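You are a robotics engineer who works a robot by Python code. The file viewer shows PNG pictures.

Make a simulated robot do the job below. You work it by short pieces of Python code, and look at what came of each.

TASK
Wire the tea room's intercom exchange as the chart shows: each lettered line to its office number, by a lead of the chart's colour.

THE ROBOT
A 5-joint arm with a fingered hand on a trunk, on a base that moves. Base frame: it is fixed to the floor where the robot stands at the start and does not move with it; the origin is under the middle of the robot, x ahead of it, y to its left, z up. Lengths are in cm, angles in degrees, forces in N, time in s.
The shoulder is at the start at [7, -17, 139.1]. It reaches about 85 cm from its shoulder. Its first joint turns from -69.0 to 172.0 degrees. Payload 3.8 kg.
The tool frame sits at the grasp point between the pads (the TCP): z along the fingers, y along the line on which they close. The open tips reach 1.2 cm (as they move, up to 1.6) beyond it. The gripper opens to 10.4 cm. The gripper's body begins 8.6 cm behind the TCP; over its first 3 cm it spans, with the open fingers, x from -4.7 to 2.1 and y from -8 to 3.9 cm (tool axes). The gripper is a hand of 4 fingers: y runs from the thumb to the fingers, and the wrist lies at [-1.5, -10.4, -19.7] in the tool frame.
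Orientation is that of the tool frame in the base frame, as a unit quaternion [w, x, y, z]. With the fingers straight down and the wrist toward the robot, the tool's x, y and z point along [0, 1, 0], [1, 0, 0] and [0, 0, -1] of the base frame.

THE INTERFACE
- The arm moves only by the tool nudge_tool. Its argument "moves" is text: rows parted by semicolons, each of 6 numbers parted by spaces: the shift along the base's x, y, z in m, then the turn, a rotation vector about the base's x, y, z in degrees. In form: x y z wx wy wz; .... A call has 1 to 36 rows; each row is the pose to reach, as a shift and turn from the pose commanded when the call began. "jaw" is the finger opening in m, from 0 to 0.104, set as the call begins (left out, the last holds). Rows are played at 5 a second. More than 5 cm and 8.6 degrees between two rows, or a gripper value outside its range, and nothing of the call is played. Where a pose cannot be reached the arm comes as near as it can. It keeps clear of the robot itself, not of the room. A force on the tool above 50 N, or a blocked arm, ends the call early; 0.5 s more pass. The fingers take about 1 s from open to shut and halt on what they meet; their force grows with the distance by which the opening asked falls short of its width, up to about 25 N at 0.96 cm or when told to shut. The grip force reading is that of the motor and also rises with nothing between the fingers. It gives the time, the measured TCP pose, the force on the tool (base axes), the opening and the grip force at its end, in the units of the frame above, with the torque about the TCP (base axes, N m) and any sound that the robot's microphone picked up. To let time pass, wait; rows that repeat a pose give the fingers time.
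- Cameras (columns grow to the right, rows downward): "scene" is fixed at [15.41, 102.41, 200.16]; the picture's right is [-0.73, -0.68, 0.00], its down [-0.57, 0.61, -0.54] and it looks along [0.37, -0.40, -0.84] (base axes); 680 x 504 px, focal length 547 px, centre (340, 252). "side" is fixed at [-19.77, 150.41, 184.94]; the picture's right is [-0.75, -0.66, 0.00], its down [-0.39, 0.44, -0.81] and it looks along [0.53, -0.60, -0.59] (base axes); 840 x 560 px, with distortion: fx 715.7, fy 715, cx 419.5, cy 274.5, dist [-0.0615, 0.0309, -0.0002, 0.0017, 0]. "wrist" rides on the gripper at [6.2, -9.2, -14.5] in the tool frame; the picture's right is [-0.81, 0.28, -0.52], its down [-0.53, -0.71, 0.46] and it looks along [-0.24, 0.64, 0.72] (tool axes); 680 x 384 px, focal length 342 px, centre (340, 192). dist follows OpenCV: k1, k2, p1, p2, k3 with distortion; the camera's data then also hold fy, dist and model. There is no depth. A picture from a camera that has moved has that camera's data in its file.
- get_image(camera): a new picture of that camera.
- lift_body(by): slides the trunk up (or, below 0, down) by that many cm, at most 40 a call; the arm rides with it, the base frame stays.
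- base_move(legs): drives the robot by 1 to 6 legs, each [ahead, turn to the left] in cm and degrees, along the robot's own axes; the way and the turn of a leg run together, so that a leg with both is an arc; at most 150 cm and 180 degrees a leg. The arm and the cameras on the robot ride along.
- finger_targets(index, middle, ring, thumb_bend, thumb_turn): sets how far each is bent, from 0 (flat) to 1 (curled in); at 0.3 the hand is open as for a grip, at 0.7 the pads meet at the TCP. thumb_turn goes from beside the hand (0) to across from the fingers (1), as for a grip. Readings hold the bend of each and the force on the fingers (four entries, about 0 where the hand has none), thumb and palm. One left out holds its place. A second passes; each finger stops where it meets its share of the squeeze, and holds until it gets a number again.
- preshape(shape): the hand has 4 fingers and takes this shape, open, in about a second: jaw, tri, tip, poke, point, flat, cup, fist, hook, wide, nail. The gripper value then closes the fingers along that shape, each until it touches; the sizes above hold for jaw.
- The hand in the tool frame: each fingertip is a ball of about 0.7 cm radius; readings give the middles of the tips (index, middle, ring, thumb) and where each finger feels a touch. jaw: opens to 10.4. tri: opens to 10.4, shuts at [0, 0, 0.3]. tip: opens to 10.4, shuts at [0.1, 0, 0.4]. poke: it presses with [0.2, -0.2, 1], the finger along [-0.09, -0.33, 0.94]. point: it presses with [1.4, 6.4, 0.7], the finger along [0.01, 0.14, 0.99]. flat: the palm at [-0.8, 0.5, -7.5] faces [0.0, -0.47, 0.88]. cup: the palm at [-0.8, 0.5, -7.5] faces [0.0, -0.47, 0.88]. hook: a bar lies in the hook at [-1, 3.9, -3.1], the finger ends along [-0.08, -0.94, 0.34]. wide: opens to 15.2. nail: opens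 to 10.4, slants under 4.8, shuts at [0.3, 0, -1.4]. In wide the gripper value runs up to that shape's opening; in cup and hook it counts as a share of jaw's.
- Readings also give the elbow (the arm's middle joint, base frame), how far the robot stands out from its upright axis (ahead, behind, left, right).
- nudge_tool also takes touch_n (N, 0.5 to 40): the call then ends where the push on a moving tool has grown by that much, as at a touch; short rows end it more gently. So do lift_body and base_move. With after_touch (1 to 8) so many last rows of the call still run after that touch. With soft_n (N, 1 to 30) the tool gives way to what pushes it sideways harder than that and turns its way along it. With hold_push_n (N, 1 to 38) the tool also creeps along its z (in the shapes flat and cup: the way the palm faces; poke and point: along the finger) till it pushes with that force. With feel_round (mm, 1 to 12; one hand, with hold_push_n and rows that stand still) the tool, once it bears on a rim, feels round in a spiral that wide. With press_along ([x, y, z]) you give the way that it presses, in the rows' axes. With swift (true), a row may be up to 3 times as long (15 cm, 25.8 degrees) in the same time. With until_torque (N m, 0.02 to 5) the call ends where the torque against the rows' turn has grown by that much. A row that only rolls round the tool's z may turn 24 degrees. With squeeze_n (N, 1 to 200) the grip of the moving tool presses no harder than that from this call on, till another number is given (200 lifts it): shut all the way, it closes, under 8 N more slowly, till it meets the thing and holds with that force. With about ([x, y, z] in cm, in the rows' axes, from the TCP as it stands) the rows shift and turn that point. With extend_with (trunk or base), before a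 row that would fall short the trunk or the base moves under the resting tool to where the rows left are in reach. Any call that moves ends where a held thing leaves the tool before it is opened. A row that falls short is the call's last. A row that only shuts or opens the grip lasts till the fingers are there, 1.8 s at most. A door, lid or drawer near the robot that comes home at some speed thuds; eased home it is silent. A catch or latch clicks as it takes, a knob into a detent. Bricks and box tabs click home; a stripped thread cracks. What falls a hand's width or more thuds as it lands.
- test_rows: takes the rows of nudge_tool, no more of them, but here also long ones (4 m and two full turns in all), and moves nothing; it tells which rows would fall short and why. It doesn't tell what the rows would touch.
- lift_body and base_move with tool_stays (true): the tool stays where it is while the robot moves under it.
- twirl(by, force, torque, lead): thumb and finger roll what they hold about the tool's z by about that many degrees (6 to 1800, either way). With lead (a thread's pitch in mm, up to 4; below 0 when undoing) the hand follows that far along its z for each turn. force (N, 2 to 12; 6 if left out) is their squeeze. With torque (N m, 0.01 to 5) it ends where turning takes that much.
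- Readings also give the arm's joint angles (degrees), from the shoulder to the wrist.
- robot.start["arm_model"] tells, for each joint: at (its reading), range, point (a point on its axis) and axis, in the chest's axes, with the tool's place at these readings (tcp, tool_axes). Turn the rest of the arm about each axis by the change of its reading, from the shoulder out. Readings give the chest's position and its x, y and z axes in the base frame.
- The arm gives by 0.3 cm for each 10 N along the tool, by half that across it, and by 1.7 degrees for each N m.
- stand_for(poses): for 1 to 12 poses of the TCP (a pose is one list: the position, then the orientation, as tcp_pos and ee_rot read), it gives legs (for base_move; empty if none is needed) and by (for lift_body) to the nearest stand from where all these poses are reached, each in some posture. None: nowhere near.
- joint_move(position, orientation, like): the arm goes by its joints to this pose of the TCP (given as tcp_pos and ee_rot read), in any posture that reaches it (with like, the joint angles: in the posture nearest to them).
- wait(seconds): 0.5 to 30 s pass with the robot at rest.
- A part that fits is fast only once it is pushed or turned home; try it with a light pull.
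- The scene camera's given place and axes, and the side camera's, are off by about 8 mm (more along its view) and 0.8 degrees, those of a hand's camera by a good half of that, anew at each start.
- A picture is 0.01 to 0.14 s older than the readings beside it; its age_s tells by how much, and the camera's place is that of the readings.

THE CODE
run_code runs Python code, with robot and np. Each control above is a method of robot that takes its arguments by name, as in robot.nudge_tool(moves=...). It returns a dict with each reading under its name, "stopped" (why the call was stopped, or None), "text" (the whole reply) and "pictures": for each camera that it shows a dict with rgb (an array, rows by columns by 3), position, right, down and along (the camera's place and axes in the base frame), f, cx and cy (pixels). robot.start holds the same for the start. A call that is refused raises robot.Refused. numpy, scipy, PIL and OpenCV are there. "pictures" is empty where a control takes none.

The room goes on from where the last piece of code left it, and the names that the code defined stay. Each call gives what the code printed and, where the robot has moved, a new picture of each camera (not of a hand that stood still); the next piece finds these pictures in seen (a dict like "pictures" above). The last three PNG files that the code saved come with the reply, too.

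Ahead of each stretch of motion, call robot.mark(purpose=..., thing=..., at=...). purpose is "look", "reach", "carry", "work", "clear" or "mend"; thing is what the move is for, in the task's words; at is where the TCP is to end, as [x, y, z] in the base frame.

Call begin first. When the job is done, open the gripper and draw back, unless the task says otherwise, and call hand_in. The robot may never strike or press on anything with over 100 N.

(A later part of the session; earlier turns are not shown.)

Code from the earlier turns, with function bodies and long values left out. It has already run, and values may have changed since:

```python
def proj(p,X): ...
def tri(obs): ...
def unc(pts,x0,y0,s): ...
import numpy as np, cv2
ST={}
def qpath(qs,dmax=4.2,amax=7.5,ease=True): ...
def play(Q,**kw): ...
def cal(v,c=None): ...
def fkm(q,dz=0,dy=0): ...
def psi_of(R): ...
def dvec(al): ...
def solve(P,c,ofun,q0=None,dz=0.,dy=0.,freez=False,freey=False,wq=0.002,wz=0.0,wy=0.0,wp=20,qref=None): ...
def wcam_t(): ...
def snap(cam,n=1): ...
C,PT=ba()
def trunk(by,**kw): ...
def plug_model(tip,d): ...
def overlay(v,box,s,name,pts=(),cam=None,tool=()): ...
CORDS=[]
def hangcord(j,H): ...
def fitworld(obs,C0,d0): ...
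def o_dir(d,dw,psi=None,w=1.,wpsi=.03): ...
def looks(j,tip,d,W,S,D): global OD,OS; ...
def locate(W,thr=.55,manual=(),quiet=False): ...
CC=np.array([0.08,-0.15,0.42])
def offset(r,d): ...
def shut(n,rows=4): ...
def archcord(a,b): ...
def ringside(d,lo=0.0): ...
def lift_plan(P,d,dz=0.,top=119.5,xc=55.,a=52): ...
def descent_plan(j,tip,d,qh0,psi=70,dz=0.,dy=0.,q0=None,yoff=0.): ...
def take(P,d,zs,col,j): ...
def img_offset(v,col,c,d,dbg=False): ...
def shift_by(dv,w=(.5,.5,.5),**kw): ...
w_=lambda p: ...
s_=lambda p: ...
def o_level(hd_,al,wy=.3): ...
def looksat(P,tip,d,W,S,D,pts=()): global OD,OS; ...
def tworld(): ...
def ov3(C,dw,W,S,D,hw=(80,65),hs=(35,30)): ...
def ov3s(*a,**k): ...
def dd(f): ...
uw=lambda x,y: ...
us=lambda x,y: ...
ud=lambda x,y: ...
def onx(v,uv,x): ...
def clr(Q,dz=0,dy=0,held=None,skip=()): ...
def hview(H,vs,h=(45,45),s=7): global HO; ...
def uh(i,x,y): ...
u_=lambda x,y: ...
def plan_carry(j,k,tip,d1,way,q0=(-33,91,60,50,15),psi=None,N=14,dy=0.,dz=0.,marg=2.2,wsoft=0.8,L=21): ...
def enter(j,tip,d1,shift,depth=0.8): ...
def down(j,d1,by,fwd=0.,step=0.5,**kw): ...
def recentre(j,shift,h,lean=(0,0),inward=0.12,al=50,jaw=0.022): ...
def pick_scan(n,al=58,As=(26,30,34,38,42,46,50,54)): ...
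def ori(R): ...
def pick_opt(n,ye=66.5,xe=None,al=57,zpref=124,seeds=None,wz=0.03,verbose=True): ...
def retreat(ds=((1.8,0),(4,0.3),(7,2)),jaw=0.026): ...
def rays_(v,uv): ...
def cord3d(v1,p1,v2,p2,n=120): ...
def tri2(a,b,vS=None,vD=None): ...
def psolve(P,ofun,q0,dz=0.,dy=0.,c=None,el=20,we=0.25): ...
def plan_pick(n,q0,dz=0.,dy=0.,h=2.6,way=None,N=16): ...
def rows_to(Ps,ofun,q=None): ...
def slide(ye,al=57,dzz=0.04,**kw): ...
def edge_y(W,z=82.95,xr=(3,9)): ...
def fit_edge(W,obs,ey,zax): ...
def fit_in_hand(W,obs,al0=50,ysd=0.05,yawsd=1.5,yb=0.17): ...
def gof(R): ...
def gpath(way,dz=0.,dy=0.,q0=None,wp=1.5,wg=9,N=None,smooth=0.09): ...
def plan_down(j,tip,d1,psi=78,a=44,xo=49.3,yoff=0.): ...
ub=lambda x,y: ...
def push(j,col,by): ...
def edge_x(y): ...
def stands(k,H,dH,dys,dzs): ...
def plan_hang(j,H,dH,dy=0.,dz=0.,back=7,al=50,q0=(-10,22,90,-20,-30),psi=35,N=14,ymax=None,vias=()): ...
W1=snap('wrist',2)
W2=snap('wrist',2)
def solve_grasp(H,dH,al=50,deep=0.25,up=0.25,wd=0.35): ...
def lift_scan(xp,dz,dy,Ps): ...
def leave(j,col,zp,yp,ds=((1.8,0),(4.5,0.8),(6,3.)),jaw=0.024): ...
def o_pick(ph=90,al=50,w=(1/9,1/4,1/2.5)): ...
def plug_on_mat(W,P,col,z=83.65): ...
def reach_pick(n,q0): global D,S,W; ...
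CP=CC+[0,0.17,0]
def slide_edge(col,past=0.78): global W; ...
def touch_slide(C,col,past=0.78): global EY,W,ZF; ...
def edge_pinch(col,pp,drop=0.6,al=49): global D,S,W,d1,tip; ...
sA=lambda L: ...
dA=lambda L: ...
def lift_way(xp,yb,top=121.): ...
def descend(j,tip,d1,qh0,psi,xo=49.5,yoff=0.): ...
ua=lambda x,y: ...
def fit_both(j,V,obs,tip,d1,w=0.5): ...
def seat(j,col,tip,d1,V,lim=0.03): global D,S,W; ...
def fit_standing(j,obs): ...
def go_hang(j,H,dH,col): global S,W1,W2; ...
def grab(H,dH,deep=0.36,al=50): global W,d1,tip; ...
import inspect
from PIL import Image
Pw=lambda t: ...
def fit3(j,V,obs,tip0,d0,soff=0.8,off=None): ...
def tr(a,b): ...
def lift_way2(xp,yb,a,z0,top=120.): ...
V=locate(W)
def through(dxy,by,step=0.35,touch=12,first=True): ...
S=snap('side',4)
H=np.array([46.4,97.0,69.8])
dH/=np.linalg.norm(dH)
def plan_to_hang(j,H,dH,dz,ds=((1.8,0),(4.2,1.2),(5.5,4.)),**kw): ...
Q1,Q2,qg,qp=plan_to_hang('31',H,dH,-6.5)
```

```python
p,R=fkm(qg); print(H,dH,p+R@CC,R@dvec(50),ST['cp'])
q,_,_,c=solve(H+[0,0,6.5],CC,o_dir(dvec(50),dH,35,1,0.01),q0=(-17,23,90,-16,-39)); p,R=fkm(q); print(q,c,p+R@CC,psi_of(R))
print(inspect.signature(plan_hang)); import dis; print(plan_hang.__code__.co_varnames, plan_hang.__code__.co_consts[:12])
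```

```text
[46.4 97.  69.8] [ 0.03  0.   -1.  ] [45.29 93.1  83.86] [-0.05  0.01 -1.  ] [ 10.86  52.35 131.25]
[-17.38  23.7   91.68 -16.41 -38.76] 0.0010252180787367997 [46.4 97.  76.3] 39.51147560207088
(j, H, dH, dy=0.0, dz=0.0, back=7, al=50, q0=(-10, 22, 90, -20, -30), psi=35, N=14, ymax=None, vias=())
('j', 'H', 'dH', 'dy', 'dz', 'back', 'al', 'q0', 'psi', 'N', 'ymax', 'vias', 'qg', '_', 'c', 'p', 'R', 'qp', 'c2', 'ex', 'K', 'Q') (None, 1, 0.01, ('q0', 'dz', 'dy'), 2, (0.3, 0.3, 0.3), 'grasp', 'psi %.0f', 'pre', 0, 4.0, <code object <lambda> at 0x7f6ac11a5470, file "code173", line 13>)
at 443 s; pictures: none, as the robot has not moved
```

```python
from contextlib import contextmanager
@contextmanager
def assume(q):
    p,R=fkm(q); sv={k:ST[k] for k in ('q','p','R')}
    ST['q'],ST['p'],ST['R']=np.array(q),p,R
    try: yield
    finally: ST.update(sv)
def plan_to_hang(j,H,dH,dz,ds=((1.8,0),(4.2,1.2),(5.5,4.)),**kw):
    qs=retreat(ds); Q1=qpath(qs,dmax=2.4); print('retreat',clr(Q1[1:]))
    with assume(qs[-1]): Q2,qg,qp=plan_hang(j,H-[0,0,dz],dH,**kw)
    print('trunk',[clr([qp],f*dz) for f in (0,0.5,1)])
    return Q1,Q2,qg,qp
Q1,Q2,qg,qp=plan_to_hang('31',H,dH,-6.5)
for q in Q2[::2]:
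    p,R=fkm(q); print(np.round(q),np.round(p+R@CC,1),'psi %.0f'%psi_of(R), np.round(p+R@wcam_t()['position'],1))
```

```text
retreat {'panel': (3.9, 0, 4), '31': (0.4, 0, 1)}
grasp [-17.  24.  92. -16. -39.] psi 40 0.0 {'table': (0.8, 0, 4)} pre [-26.  24. 109. -27. -38.] 0.46 {} {}
14 {'table': (2.9, 6, 18), 'mat': (3.9, 5, 18), 'panel': (2.9, 2, 4)}
trunk [{}, {}, {}]
[-48.  86.  67.  71. -13.] [60.9 88.7 95.3] psi 105 [73.5 75.8 99.7]
[-48.  79.  79.  57. -24.] [55.3 88.3 91.4] psi 101 [67.4 74.5 94.4]
[-49.  72.  92.  41. -29.] [50.  87.8 88.5] psi 94 [60.6 72.8 91.3]
[-46.  58. 101.  24. -35.] [46.1 88.  86.3] psi 82 [53.1 70.9 88.3]
[-45.  49. 109.   7. -35.] [44.  87.8 84.7] psi 70 [47.5 69.8 87.9]
[-41.  38. 112.  -8. -35.] [43.2 87.3 82. ] psi 56 [42.6 69.3 86.8]
[-29.  26. 110. -24. -37.] [42.3 91.7 80.6] psi 43 [38.  74.6 86.4]
at 443 s; pictures: none, as the robot has not moved
```

```python
def run_to_hang(j,col,Q1,Q2,H,dz):
    global W1,W2,S
    robot.mark(purpose='clear',thing='%s plug in %s'%(col,j),at=[float(v) for v in fkm(Q1[-1])[0]])
    r=play([ST['q'].copy()]*2+list(Q1),jaw=0.028); assert not r['stopped']
    robot.mark(purpose='reach',thing=col+' lead, free plug',at=[float(v) for v in H])
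    if abs(dz)>2.5:
        r=play(Q2); assert not r['stopped']
        W1=snap('wrist',2); trunk(dz)
    else:
        k=len(Q2)-4
        r=play(Q2[:k]); assert not r['stopped']
        W1=snap('wrist',2); play(Q2[k:])
        if abs(dz)>0.5: trunk(dz)
    W2=snap('wrist',2); S=snap('side',3)
    hview(H,[W1,W2],h=(78,50),s=6)
run_to_hang('31','green',Q1,Q2,H,-6.5)
c=proj(cal(S),PT['31'][None])[0]
overlay(S,(int(c[0])-40,int(c[1])-40,int(c[0])+40,int(c[1])+20),10,'b.png',pts=[PT['31'],PT['31t']]);
```

```text
t445.6 p[61.7  88.21 97.28] q[-47.8  88.1  64.2  75.3 -10.9] b[10.57 52.22 90.6 ] z131.40 F[ 0.5 -0.6 -0.2] w2.56 g0.0 
   > joints allow a turn about the tool's z of: [0.0, 0.0]
t448.8 p[41.95 93.55 81.18] q[-25.3  23.9 108.6 -26.3 -38. ] b[10.57 52.22 90.6 ] z131.41 F[-0.5  0.1 -1.2] w2.56 g0.0 
   > joints allow a turn about the tool's z of: [0.0, 0.0]
t450.1 p[41.76 93.48 74.68] q[-25.4  24.  108.8 -26.4 -37.8] b[10.57 52.22 90.6 ] z124.87 F[-0.3 -1.2  0.7] w2.56 g0.1
at 450 s; pictures: scene, wrist, side, a.png, b.png
```

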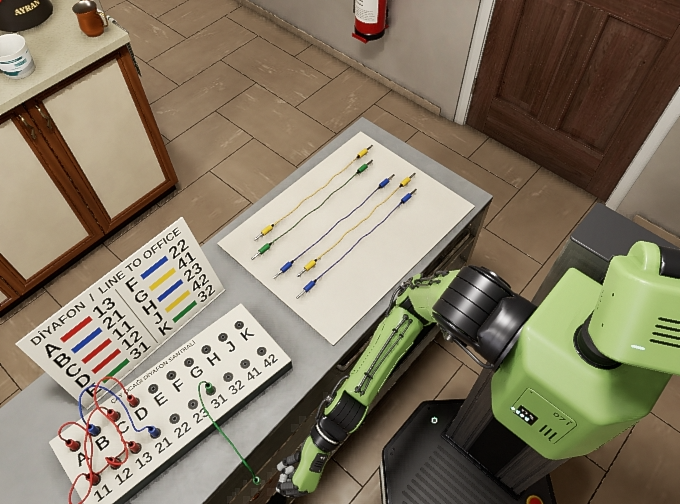

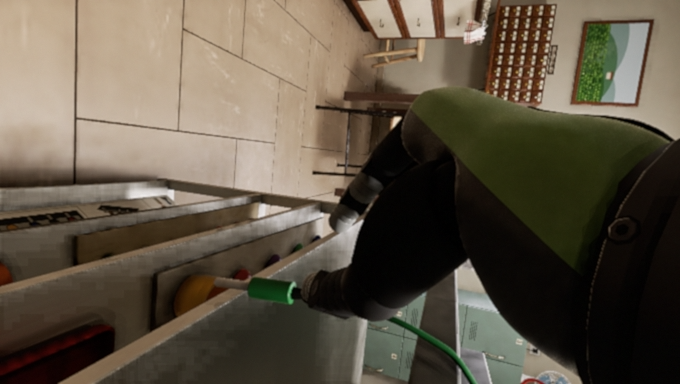

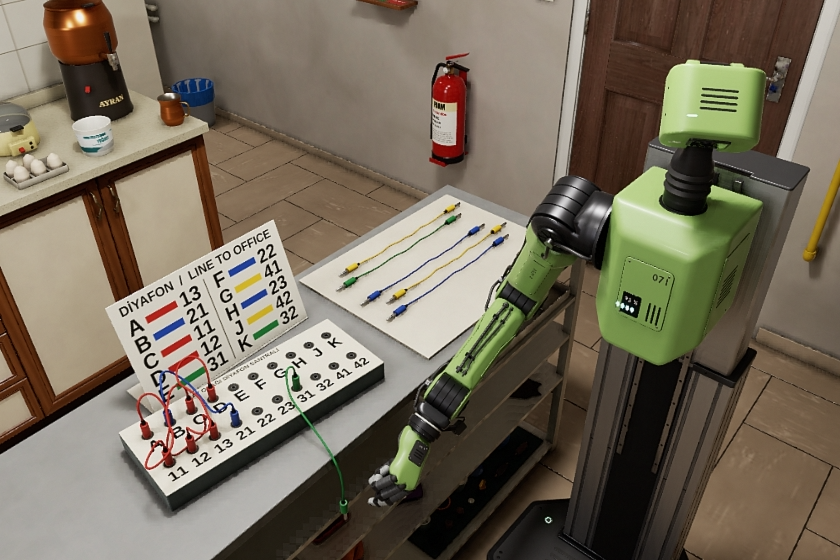

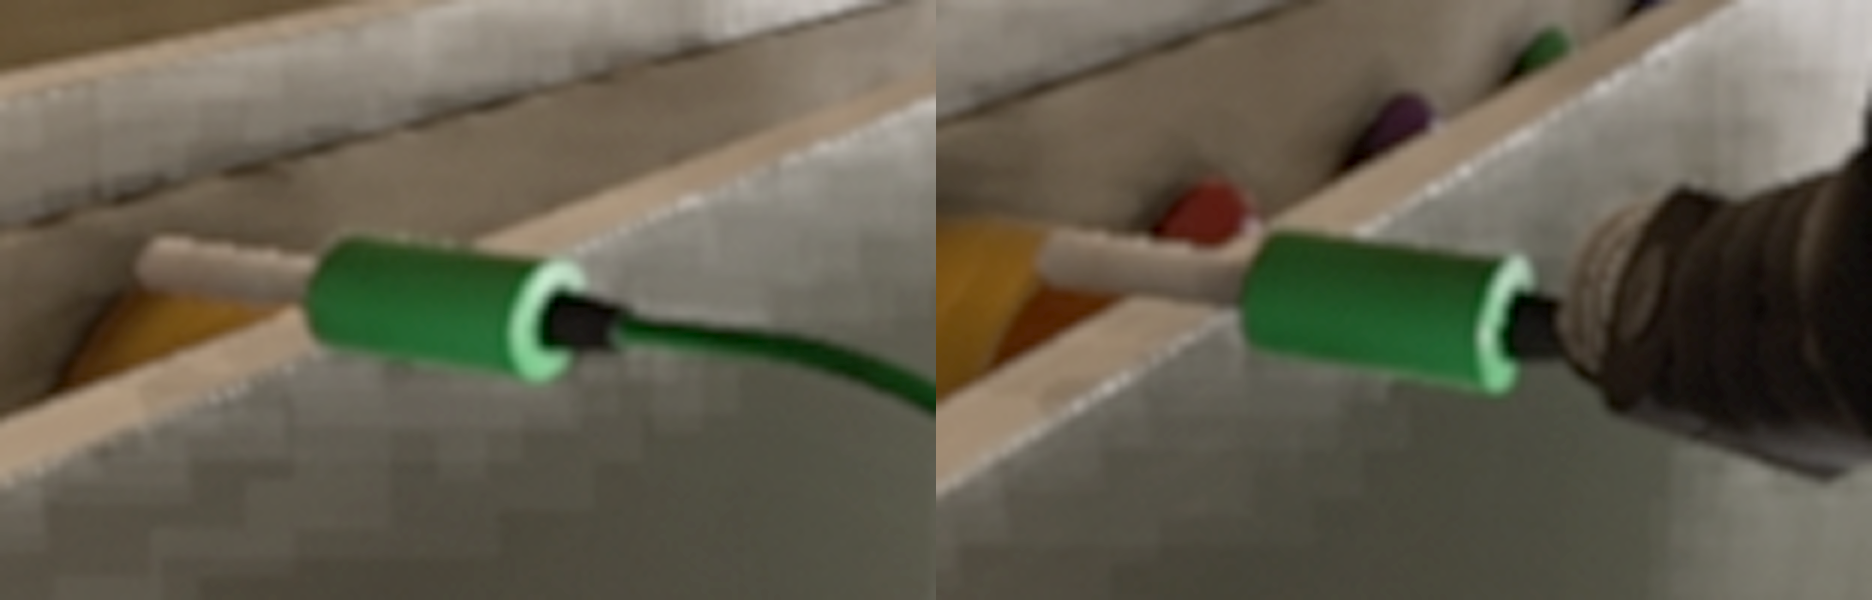

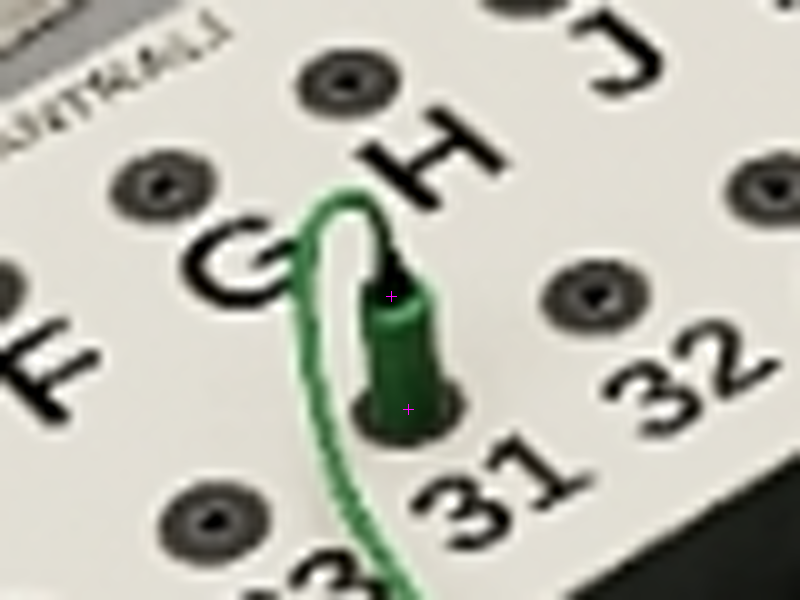

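```python
obsH=[(W1,0.3,uh(0,160,262),0.6),(W1,2.85,uh(0,342,292),0.6),(W1,5.85,uh(0,548,321),0.5),
     (W2,0.3,uh(1,1064,258),0.6),(W2,2.85,uh(1,1269,290),0.6),(W2,5.85,uh(1,1507,324),0.5)]
H,dH=fitworld(obsH,H,dH)
def chk(H,dH,vs=None,name='b.png'):
    global CK
    ims=[];CK=[]
    P=np.array([H+(4.35-s)*dH for s in (0.3,2.85,5.85)])
    for v in vs:
        c=np.round(proj(cal(v),H[None])[0]).astype(int); h,w=v['rgb'].shape[:2]
        x0=int(np.clip(c[0]-20,0,w-40)); y0=int(np.clip(c[1]-20,0,h-40)); CK.append((x0,y0))
        im=overlay(v,(x0,y0,x0+40,y0+40),14,None,pts=P); ims.append((255*(im/255.)**0.7).astype('uint8'))
    Image.fromarray(np.hstack(ims)).save(name)
def uc(i,x,y): return unc([(x-560*i,y)],CK[i][0],CK[i][1],14)[0]
S=snap('side',8);D=snap('scene',8)
chk(H,dH,[S,D])
```

```text
centre [46.29 96.54 69.68] dir [ 0.05 -0.07 -1.  ] sd [0.06 0.12 0.08 0.02 0.01 0.3 ] res [ 1.3  0.1 -1.4 -1.3  0.9 -0.8  0.1  0.6 -1.8  0.   0.6  1.2 -0.2 -0.1 -0. ]
at 450 s; pictures: b.png
```

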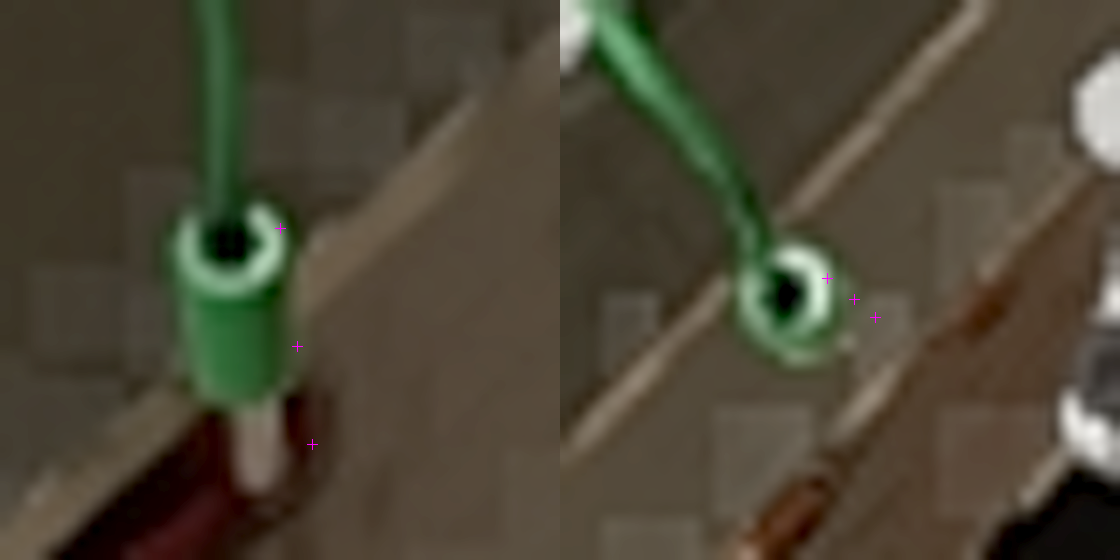

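```python
obsS=[(S,5.85,uc(0,230,247),1.5),(S,0.3,uc(0,259,473),1.5),(D,5.85,uc(1,790,296),1.5)]
print('fixed only',tri([(cal(S),uc(0,230,247)),(cal(D),uc(1,790,296))]), H-1.5*dH)
H,dH=fitworld(obsH+obsS,H,dH)
qg,qm=solve_grasp(H,dH,deep=0.2,up=0.3)
r=play(qpath([ST['q'],qm],dmax=2.2))
W3=snap('wrist',3)
hview(H,[W3],h=(110,60),s=6)
HO3=HO[0]
```

```text
fixed only (array([46.5 , 97.26, 71.13]), [np.float64(0.23067136093359927), np.float64(0.22298808025566383)]) [46.22 96.64 71.18]
centre [46.41 96.8  69.52] dir [ 0.04 -0.08 -1.  ] sd [0.05 0.1  0.06 0.02 0.02 0.3 ] res [ 1.9  0.2 -0.6 -1.1  2.  -0.5 -0.4  0.5 -2.4 -0.1 -0.5  1.   1.4 -0.2  1.9 -0.8  1.  -0.4 -0.1  0.  -0. ]
[-16.   23.3  93.  -23.7 -38.7] psi 34 0.443 [ 0.77 -0.01  0.64] {'table': (0.7, 0, 4)} [-18.7  23.4  99.4 -27.7 -38.3]
t451.2 p[44.78 95.82 71.74] q[-18.6  23.1  99.2 -27.2 -38.3] b[10.57 52.22 90.6 ] z124.88 F[-0.1 -0.6  0.1] w2.56 g0.0 
   > joints allow a turn about the tool's z of: [0.0, 0.0]
at 451 s; pictures: scene, wrist, side, a.png
```

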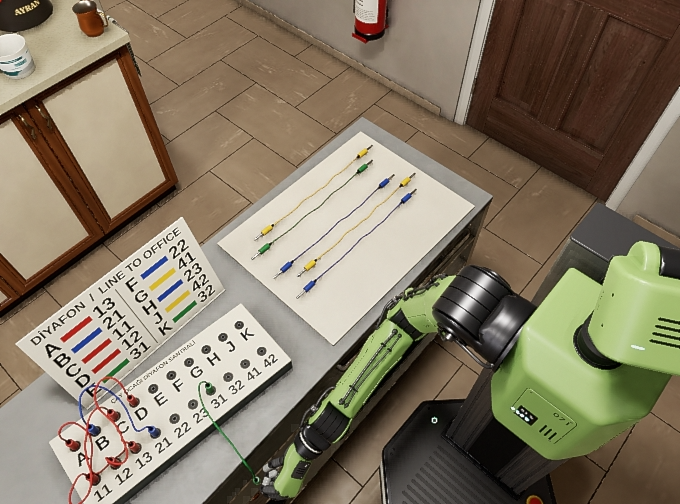

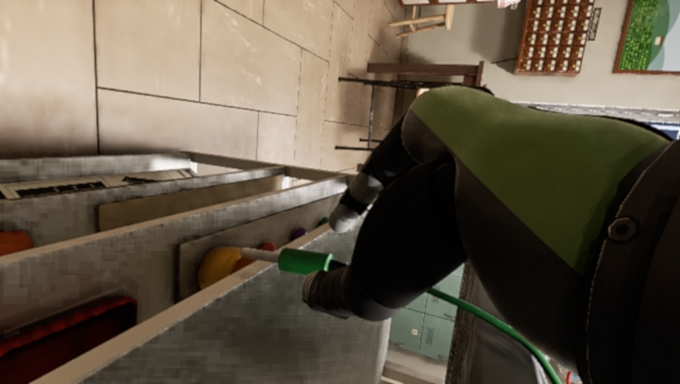

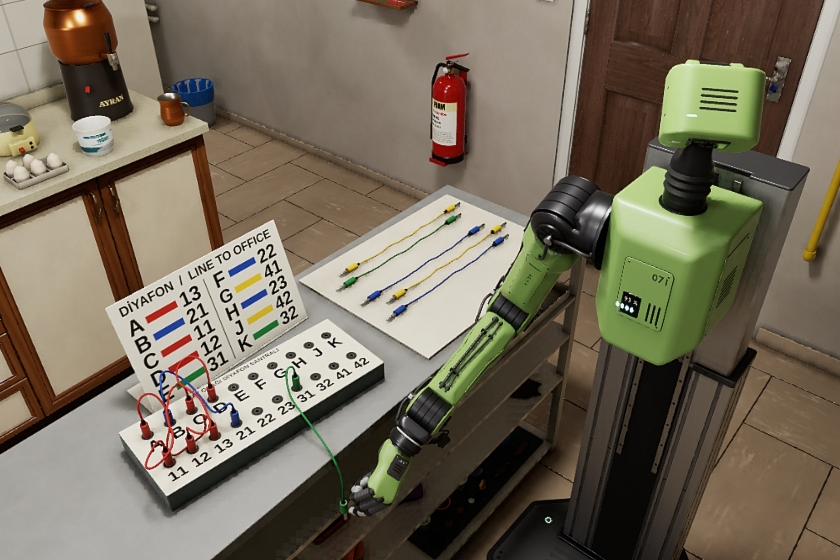

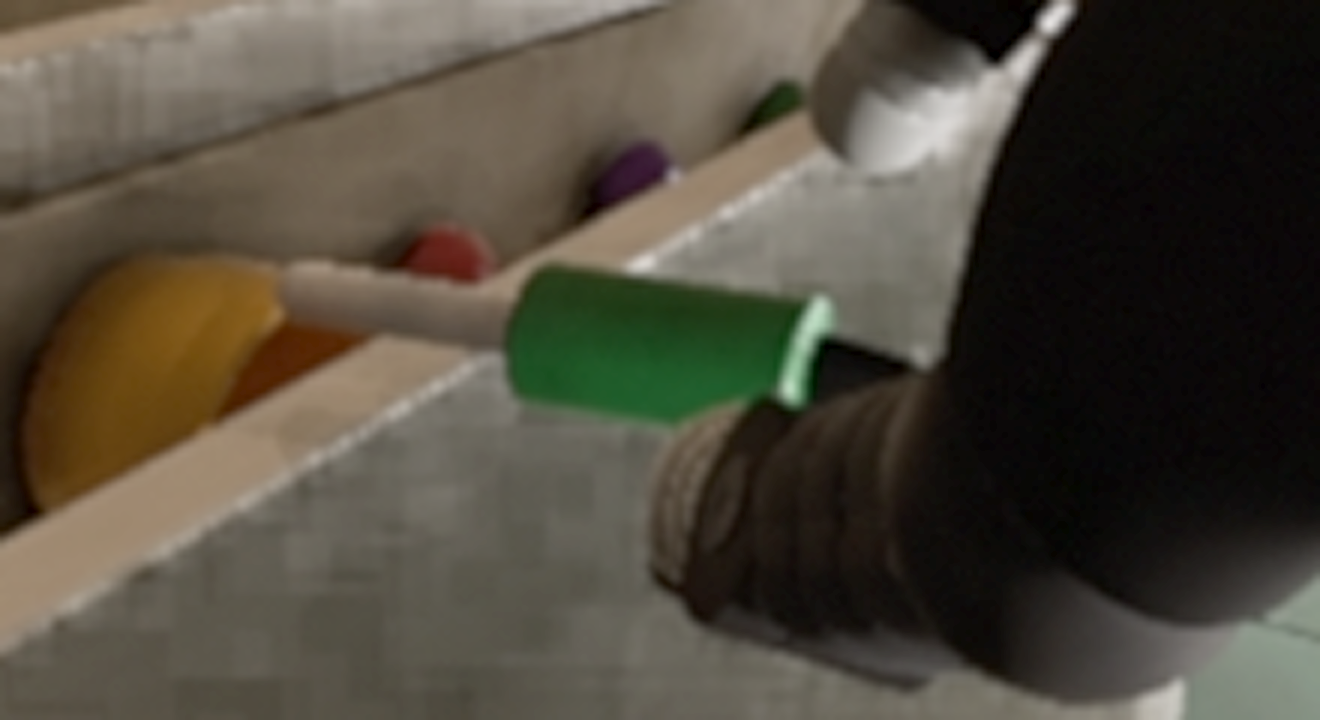

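```python
obs3=[(W3,0.3,uh(0,307,291),0.5),(W3,2.85,uh(0,532,332),0.5),(W3,5.85,uh(0,807,370),0.6)]
Ha,da=fitworld(obsH+obs3,H,dH)
Hb,db=fitworld(obs3,H,dH)
Hc,dc=fitworld(obsH+obs3+obsS,H,dH)
for h_ in (Ha,Hb,Hc): print(W3['tR'].T@(h_-W3['tp']))
```

```text
centre [46.26 96.62 69.63] dir [ 0.05 -0.06 -1.  ] sd [0.05 0.1  0.06 0.02 0.03 0.3 ] res [ 2.5 -1.3 -0.8 -2.6  0.9 -2.4  0.8 -1.  -1.7 -1.5  0.2 -0.7 -1.2  2.4 -1.7  1.4  1.4  4.   0.1 -0.   0. ]
centre [46.85 98.22 68.89] dir [-0.   -0.21 -0.98] sd [0.31 0.72 0.33 0.1  0.05 0.3 ] res [-0.   0.6  0.  -1.1 -0.   0.6 -0.4  0.1 -0. ]
centre [46.34 96.79 69.53] dir [ 0.05 -0.07 -1.  ] sd [0.04 0.08 0.05 0.02 0.03 0.3 ] res [ 3.  -1.1  0.  -2.4  2.  -2.1  0.7 -1.  -1.8 -1.6 -0.2 -0.8 -1.4  2.4 -2.   1.3  0.7  3.9  1.7 -0.1  1.9 -0.6  1.2 -0.3  0.  -0.   0. ]
[ 0.39 -0.2   2.64]
[-0.07  0.73  4.19]
[ 0.34 -0.1   2.82]
at 451 s; pictures: none, as the robot has not moved
```

```python
H,dH=Hc,dc
qg,qm=solve_grasp(H,dH,deep=0.25,up=0.3)
r=play(qpath([ST['q'],qg],dmax=1.2))
r=shut(5.5,4)
d1=dvec(50); tip=CP+4.65*d1; print('offset',offset(r,d1),ST['tips'][[0,3]])
W=snap('wrist',3); overlay(W,(190,195,370,295),6,'a.png',tool=plug_model(tip,d1));
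```

```text
[-16.1  23.   93.  -23.2 -39.8] psi 35 0.001 [ 0.77 -0.    0.64] {'table': (0.7, 0, 4)} [-18.8  23.1  99.4 -27.1 -39.4]
t452.2 p[46.35 96.92 70.12] q[-15.9  23.1  93.1 -23.8 -39.8] b[10.57 52.22 90.6 ] z124.88 F[ 0.4 -0.9 -0.2] w2.56 g0.1 
   > joints allow a turn about the tool's z of: [0.0, 0.0]
t453.8 p[46.34 96.88 70.12] q[-16.   23.1  93.2 -23.8 -39.8] b[10.57 52.22 90.6 ] z124.88 F[-0.3  0.   0. ] w0.43 g5.6 
   > mean force: [-0.01, 0.04, 0.04]
   > touch: [[0.04, 0.58, 0.61], -, -, [0.01, -0.89, 0.32]]
   > joints allow a turn about the tool's z of: [0.0, 0.0]
offset 0.06878497922556193 [[ 0.07  1.02  0.54]
 [-0.05 -1.38  0.29]]
at 454 s; pictures: scene, wrist, side, a.png
```

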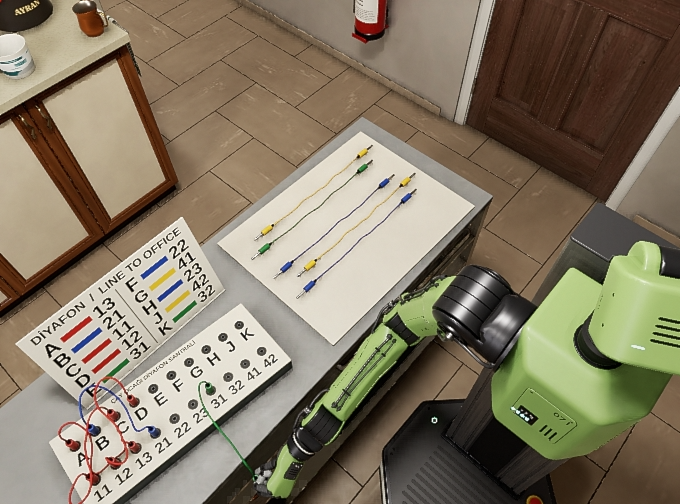

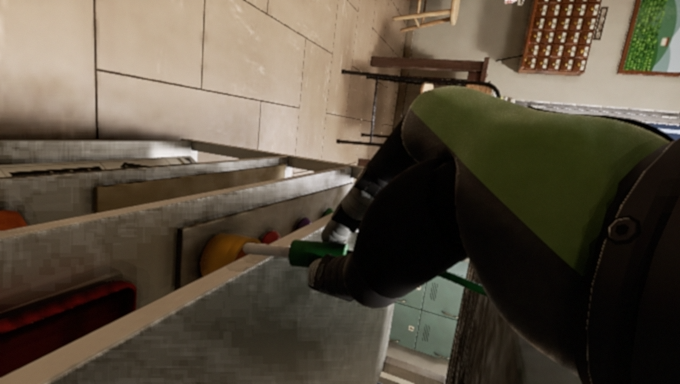

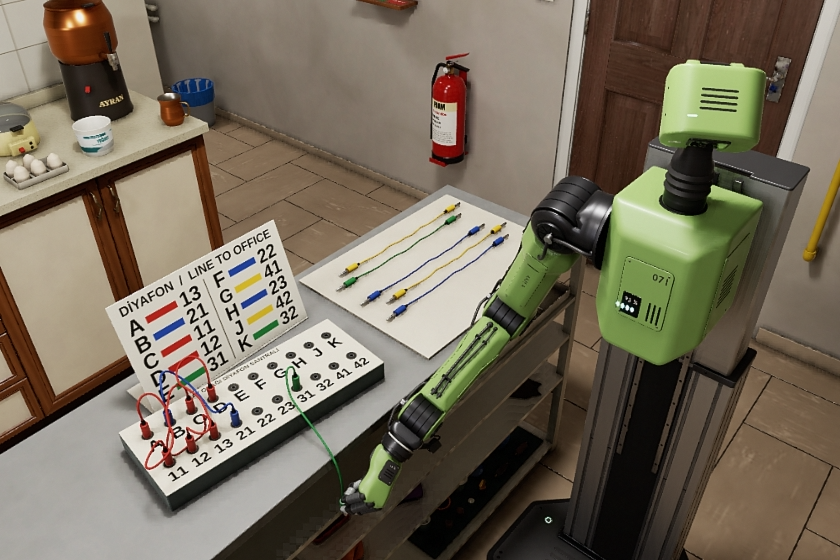

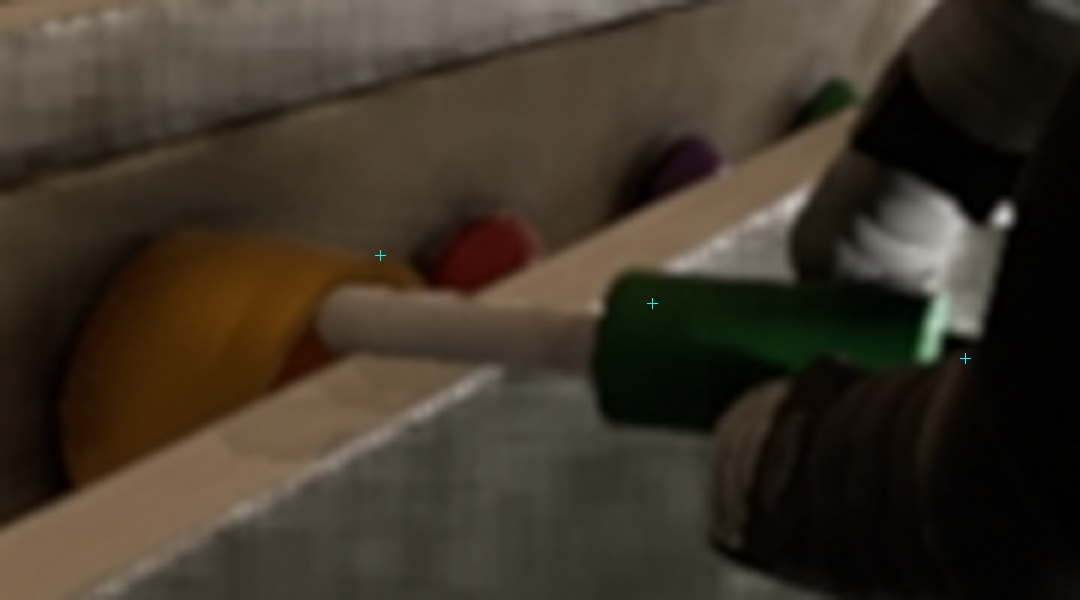

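```python
t,d=fit_in_hand(W,[(0.3,uw(347,318),0.5),(None,uw(570,340),0.4),(2.85,uw(622,347),0.8),(5.85,uw(928,370),2.0)],al0=50)
print(t,d)
for k in range(3):
    r_=robot.get_image(camera='wrist'); print(r_.get('touch'),r_.get('fingertips'))
dd(offset); dd(fit_in_hand)
```

```text
alpha 53.2 yaw -6.2 along 0.74 offset 0.44 y -0.04 ct [ 0.01 -0.01  0.42] res [ 1.8 -0.6  0.3 -2.6 -0.4 -0.1  0.9 -0.8 -4.1]
[ 3.8  -0.59  3.79] [ 0.8  -0.11  0.6 ]
None None
None None
None None

 re search 'touch: \\[\\[(.*?)\\].*\\[(.*?)\\]\\]' r 'text' binary_su call =m 
 m to_bool to L1 None 
 np array + NULL|self d 2 binary_su unary_neg 0 d 0 binary_su build_lis call =g, g np linalg norm + NULL|self g call /= =g (1, 2) get_iter i swap build_lis swap get_iter to L4 =i np array + NULL|self eval + NULL m group + NULL|self i call call call list_appe to L3 end_for pop_top =t =i 
 float + NULL np mean + NULL|self t 0 binary_su ST 'tips' binary_su 0 binary_su - g @ t 1 binary_su ST 'tips' binary_su 3 binary_su - g @ build_lis call 2.4 * call return_va swap pop_top 
 swap =i reraise
obs ysd yawsd cam ct un 
 np array + NULL|self W 'tips' binary_su call 0 binary_su np array + NULL|self W 'tips' binary_su call 3 binary_su + 2 / 0 yb 0 build_lis + =ct 
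 wcam_t + NULL call =cam 
 ct build_tup <code object un at 0x55af16787f40, file "code160", line 4> make_func closure =un 
 cam obs un yawsd ysd build_tup <code object res at 0x55af13c71170, file "code160", line 9> make_func closure =res 
 least_squares + NULL res, al0 0 0 0 0 build_lis call =s un s x call unpack_se =t, d 
 print + NULL 'alpha %.1f yaw %.1f along %.2f offset %.2f y %.2f' tuple + NULL s x call % 'ct' ct 'res' np round + NULL|self s fun 1 call call pop_top 
 t, d build_tup return_va copy_free 
 x unpack_se =al, yaw =s, off =y 
 np array + NULL|self np sin + NULL|self np radians + NULL|self al call call np tan + NULL|self np radians + NULL|self yaw call call np cos + NULL|self np radians + NULL|self al call call build_lis call =d, d np linalg norm + NULL|self d call /= =d 
 np array + NULL|self d 2 binary_su unary_neg 0 d 0 binary_su build_lis call =n 
 ct off, n * + 0 y 0 build_lis + 4.35 s + d * + d build_tup return_va copy_free 
 un x call unpack_se =t, d build_lis =o 
 obs get_iter to L3 unpack_se =s, uv =sg 
 s to L2 
 proj + NULL cam np array + NULL|self t, t 5 d * - build_lis call call unpack_se =a, b b, a - np linalg norm + NULL|self b, a - call / =e, o append + NULL|self uv, a - 0 binary_su e 1 binary_su * uv, a - 1 binary_su e 0 binary_su * - sg / call pop_top to L1 
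 o list + NULL proj + NULL cam t, s d * - None binary_su call 0 binary_su uv - sg / call += =o to L1 
 end_for pop_top 
 np r_ o, x 4 binary_su ysd / x 1 binary_su yawsd / build_tup binary_su return_va
at 454 s; pictures: none, as the robot has not moved
```

```python
t,d=fit_in_hand(W,[(0.3,uw(347,318),0.5),(None,uw(570,340),0.4),(2.85,uw(622,347),0.8),(5.85,uw(928,370),2.0)],al0=50,yawsd=6)
ps=psi_of(ST['R']); hz=np.array([np.cos(np.radians(ps)),np.sin(np.radians(ps)),0])
H2=H+0.5*hz+[0,0,-0.15]
qg,qm=solve_grasp(H2,dH,deep=0.25,up=0.3)
robot.mark(purpose='mend',thing='green lead, free plug: deeper pinch',at=[float(v) for v in fkm(qg)[0]])
q_=ST['q'].copy()
r=play([q_,(q_+qg)/2,qg,qg],jaw=0.024)
W=snap('wrist',3); overlay(W,(190,195,370,295),6,'a.png',tool=plug_model(tip,d1));
```

```text
alpha 57.5 yaw -9.6 along 0.59 offset 0.44 y 0.00 ct [ 0.01 -0.01  0.42] res [ 0.3  0.   0.1 -0.9 -0.4  1.1  0.6  0.  -1.6]
[-15.6  23.3  92.3 -23.1 -39.4] psi 34 0.0 [ 0.77 -0.    0.64] {'table': (0.3, 0, 4)} [-18.3  23.4  98.7 -27.1 -38.9]
t455.7 p[46.76 97.16 70.04] q[-15.5  23.4  92.2 -23.  -39.4] b[10.57 52.22 90.6 ] z124.88 F[ 0.  -0.3 -0.6] w2.27 g0.0 
   > joints allow a turn about the tool's z of: [0.0, 0.0]
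at 456 s; pictures: scene, wrist, side, a.png
```

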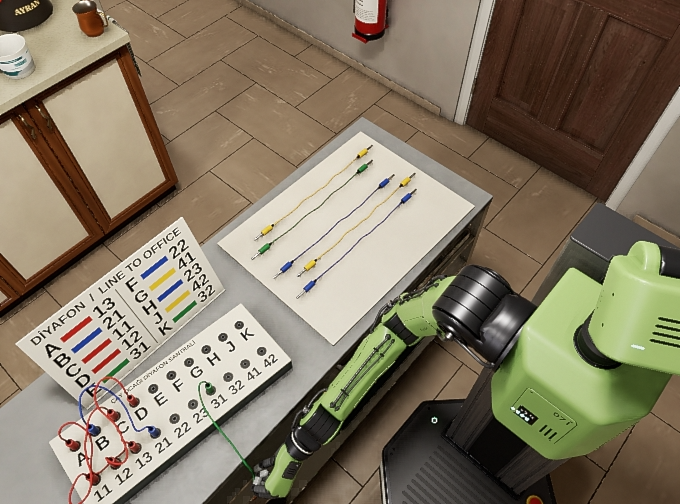

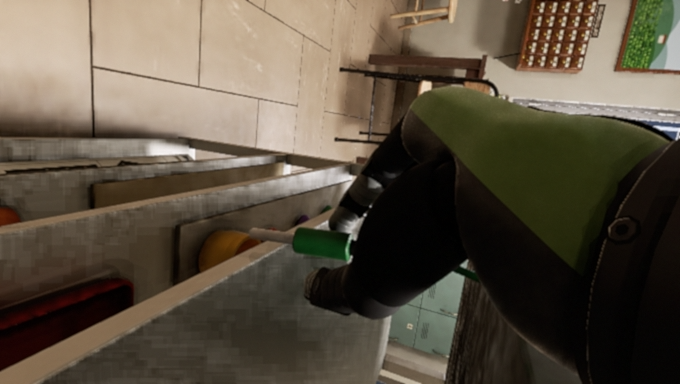

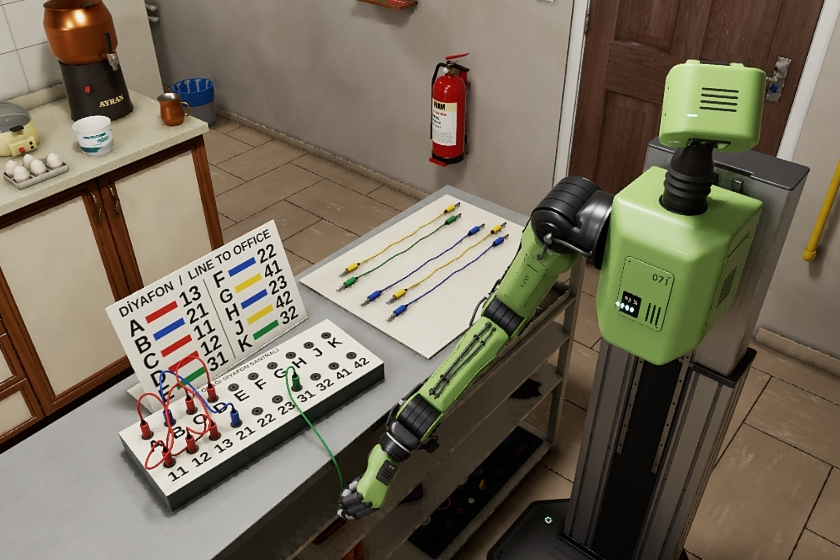

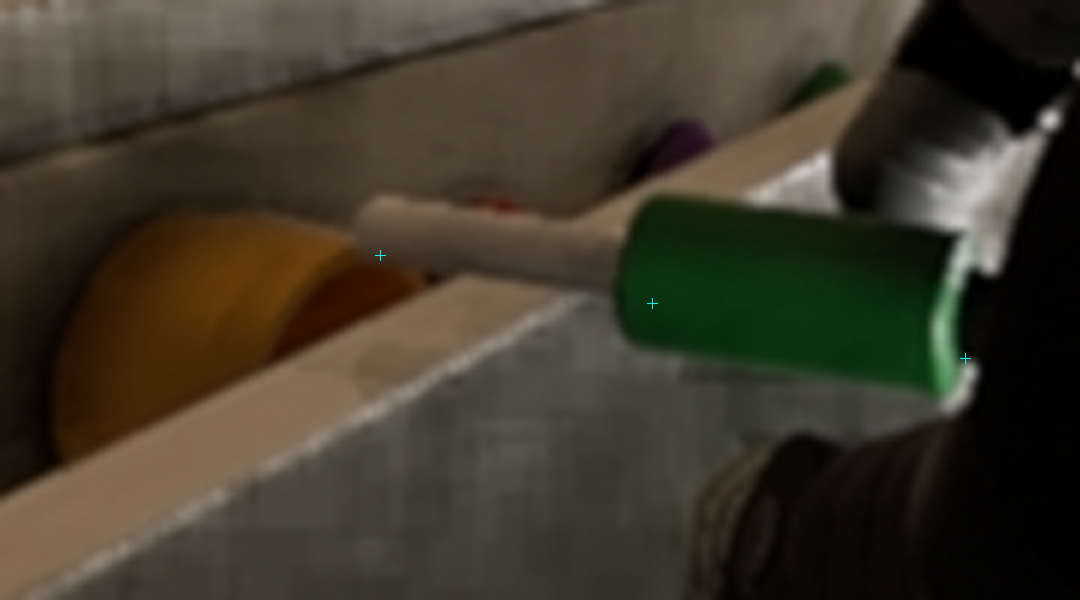

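```python
r=shut(5.5,4); print('offset',offset(r,d1),ST['tips'][[0,3]])
W=snap('wrist',3); overlay(W,(190,195,370,295),6,'a.png',tool=plug_model(tip,d1));
```

```text
t457.6 p[46.74 97.17 70.05] q[-15.5  23.4  92.2 -23.  -39.4] b[10.57 52.22 90.6 ] z124.88 F[-0.1 -0.6 -0.3] w0.73 g6.1 
   > mean force: [-0.02, 0.05, -0.01]
   > touch: [[0.21, 0.5, 0.3], -, -, [0.08, -0.94, 0.2]]
   > joints allow a turn about the tool's z of: [0.0, 0.0]
offset -0.3099060101004566 [[ 0.16  1.    0.41]
 [ 0.05 -1.45  0.36]]
at 458 s; pictures: scene, wrist, side, a.png
```

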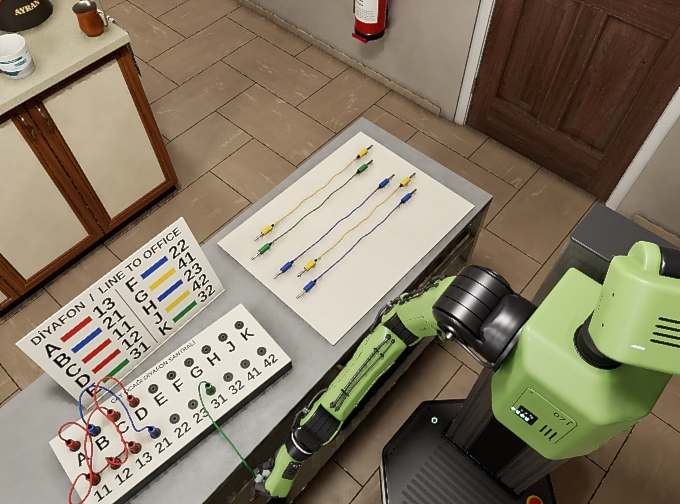

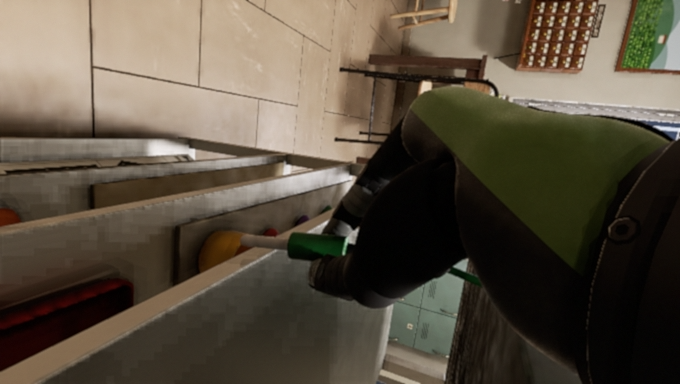

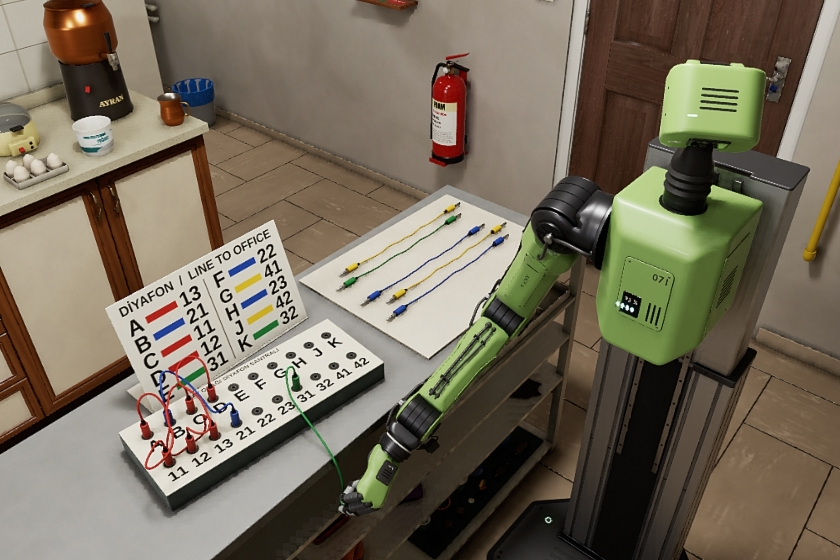

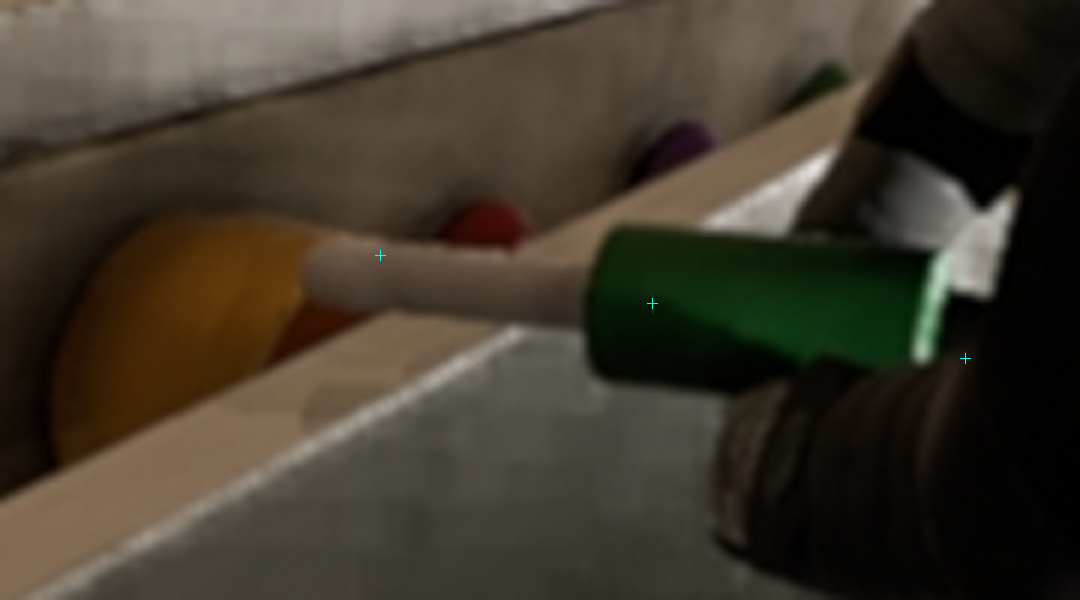

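```python
tip,d1=fit_in_hand(W,[(0.3,uw(335,272),0.5),(None,uw(560,295),0.4),(2.85,uw(614,302),0.8),(5.85,uw(930,333),1.5)],al0=50,yawsd=3)
print(tip,d1)
CORDS.append(archcord('12','D'))
Q,qh=plan_carry('31','E',tip,d1,[(44.3,96,78),(46,95,90),(52,94.5,100),(60,96,106),(68,99,106),(72.2,100.2,100)],q0=(-32,86,70,31,17))
for q in Q[::2]:
    p,R=fkm(q); print(np.round(q),np.round(p+R@CC,1),'psi %.0f'%psi_of(R),np.round(R@d1,2))
```

```text
alpha 54.9 yaw -7.3 along 0.55 offset -0.26 y -0.01 ct [ 0.11 -0.05  0.39] res [ 0.7 -0.2  0.2 -1.5 -0.3  0.8  0.3 -0.1 -2.4]
[ 4.23 -0.68  2.97] [ 0.81 -0.13  0.57]
hover [-25.3  79.8  64.9  38.7  12.5] psi 65 0.0 {'soft': (2.8, 0, 0)} home {'panel': (1.9, 0, 4), 'soft': (3.1, 0, 0)}
23 {'table': (2.1, 2, 4), 'panel': (2.3, 5, 18), 'soft': (2.8, 20, 0)}
[-18.  25.  95. -21. -36.] [46.5 96.9 71.2] psi 38 [ 0.02 -0.17 -0.99]
[-26.  33. 105. -11. -20.] [44.4 96.  77.3] psi 55 [-0.14 -0.01 -0.99]
[-32.  48. 108.   3.  -3.] [43.9 95.5 82.1] psi 73 [-0.29  0.02 -0.96]
[-34.  63. 104.  20.  10.] [44.2 95.9 86.2] psi 91 [-0.37 -0.06 -0.93]
[-34.  74.  96.  38.  19.] [45.9 95.9 89.9] psi 106 [-0.4  -0.17 -0.9 ]
[-33.  82.  88.  56.  24.] [48.3 95.4 94. ] psi 119 [-0.39 -0.25 -0.88]
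[-30.  87.  77.  73.  27.] [51.9 95.1 99.1] psi 126 [-0.36 -0.28 -0.89]
[-26.  90.  67.  82.  29.] [ 57.1  95.8 103.5] psi 123 [-0.32 -0.24 -0.92]
[-24.  91.  58.  81.  28.] [ 63.2  97.4 105.7] psi 110 [-0.26 -0.15 -0.96]
[-24.  89.  56.  69.  24.] [ 68.9  99.5 103.7] psi 92 [-0.17 -0.05 -0.99]
[-25.  84.  60.  52.  17.] [ 71.9 100.4  98.1] psi 75 [-0.07 -0.   -1.  ]
[-25.  80.  65.  39.  13.] [ 72.6 100.6  93.9] psi 65 [-0. -0. -1.]
at 458 s; pictures: none, as the robot has not moved
```

```python
tip,d1=fit_in_hand(W,[(0.3,uw(335,272),0.5),(None,uw(560,295),0.4),(2.85,uw(614,302),0.8),(5.85,uw(930,333),1.5)],al0=50,yawsd=1.7)
Q,qh=plan_carry('31','E',tip,d1,[(44.3,96,78),(46,95,90),(52,94.5,100),(60,96,106),(68,99,106),(72.2,100.2,100)],q0=(-32,86,70,31,17))
def carry(Q,k,col,j):
    global W,S,D,V
    robot.mark(purpose='carry',thing='free plug of the %s lead from %s, to line %s'%(col,j,k),at=[float(x) for x in np.round(fkm(Q[-1])[0],1)])
    r=play(Q); print('offset',offset(r,d1))
    W=snap('wrist',4);S=snap('side',6);D=snap('scene',4)
    V=locate(W); looks(k,tip,d1,V,S,D)
carry(Q,'E','green','31')
```

```text
alpha 53.3 yaw -6.0 along 0.59 offset -0.26 y -0.03 ct [ 0.11 -0.05  0.39] res [ 1.4 -0.5  0.2 -2.1 -0.3  0.2  0.5 -0.6 -3.5]
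hover [-26.8  81.6  66.   37.2  14.2] psi 64 0.0 {'soft': (2.8, 0, 0)} home {'panel': (2.1, 0, 4), 'soft': (3.0, 0, 0)}
24 {'table': (2.1, 0, 4), 'panel': (2.3, 6, 18), 'soft': (2.8, 21, 0)}
t462.9 p[ 72.38 100.26  94.33] q[-26.8  81.5  65.9  37.1  14.1] b[10.57 52.22 90.6 ] z125.03 F[-0.8 -0.4 -0.9] w0.77 g5.5 
   > touch: [[0.21, 0.6, 0.27], -, -, [0.22, -0.77, 0.14]]
   > joints allow a turn about the tool's z of: [0.0, 0.0]
offset -0.3698362061799199
23 0.58 [-0.04 -0.41]; 
shift [ 0.11  0.3   0.07  0.02  0.02 -0.03] res [0.1 0.1]
at 463 s; pictures: scene, wrist, side, a.png
```

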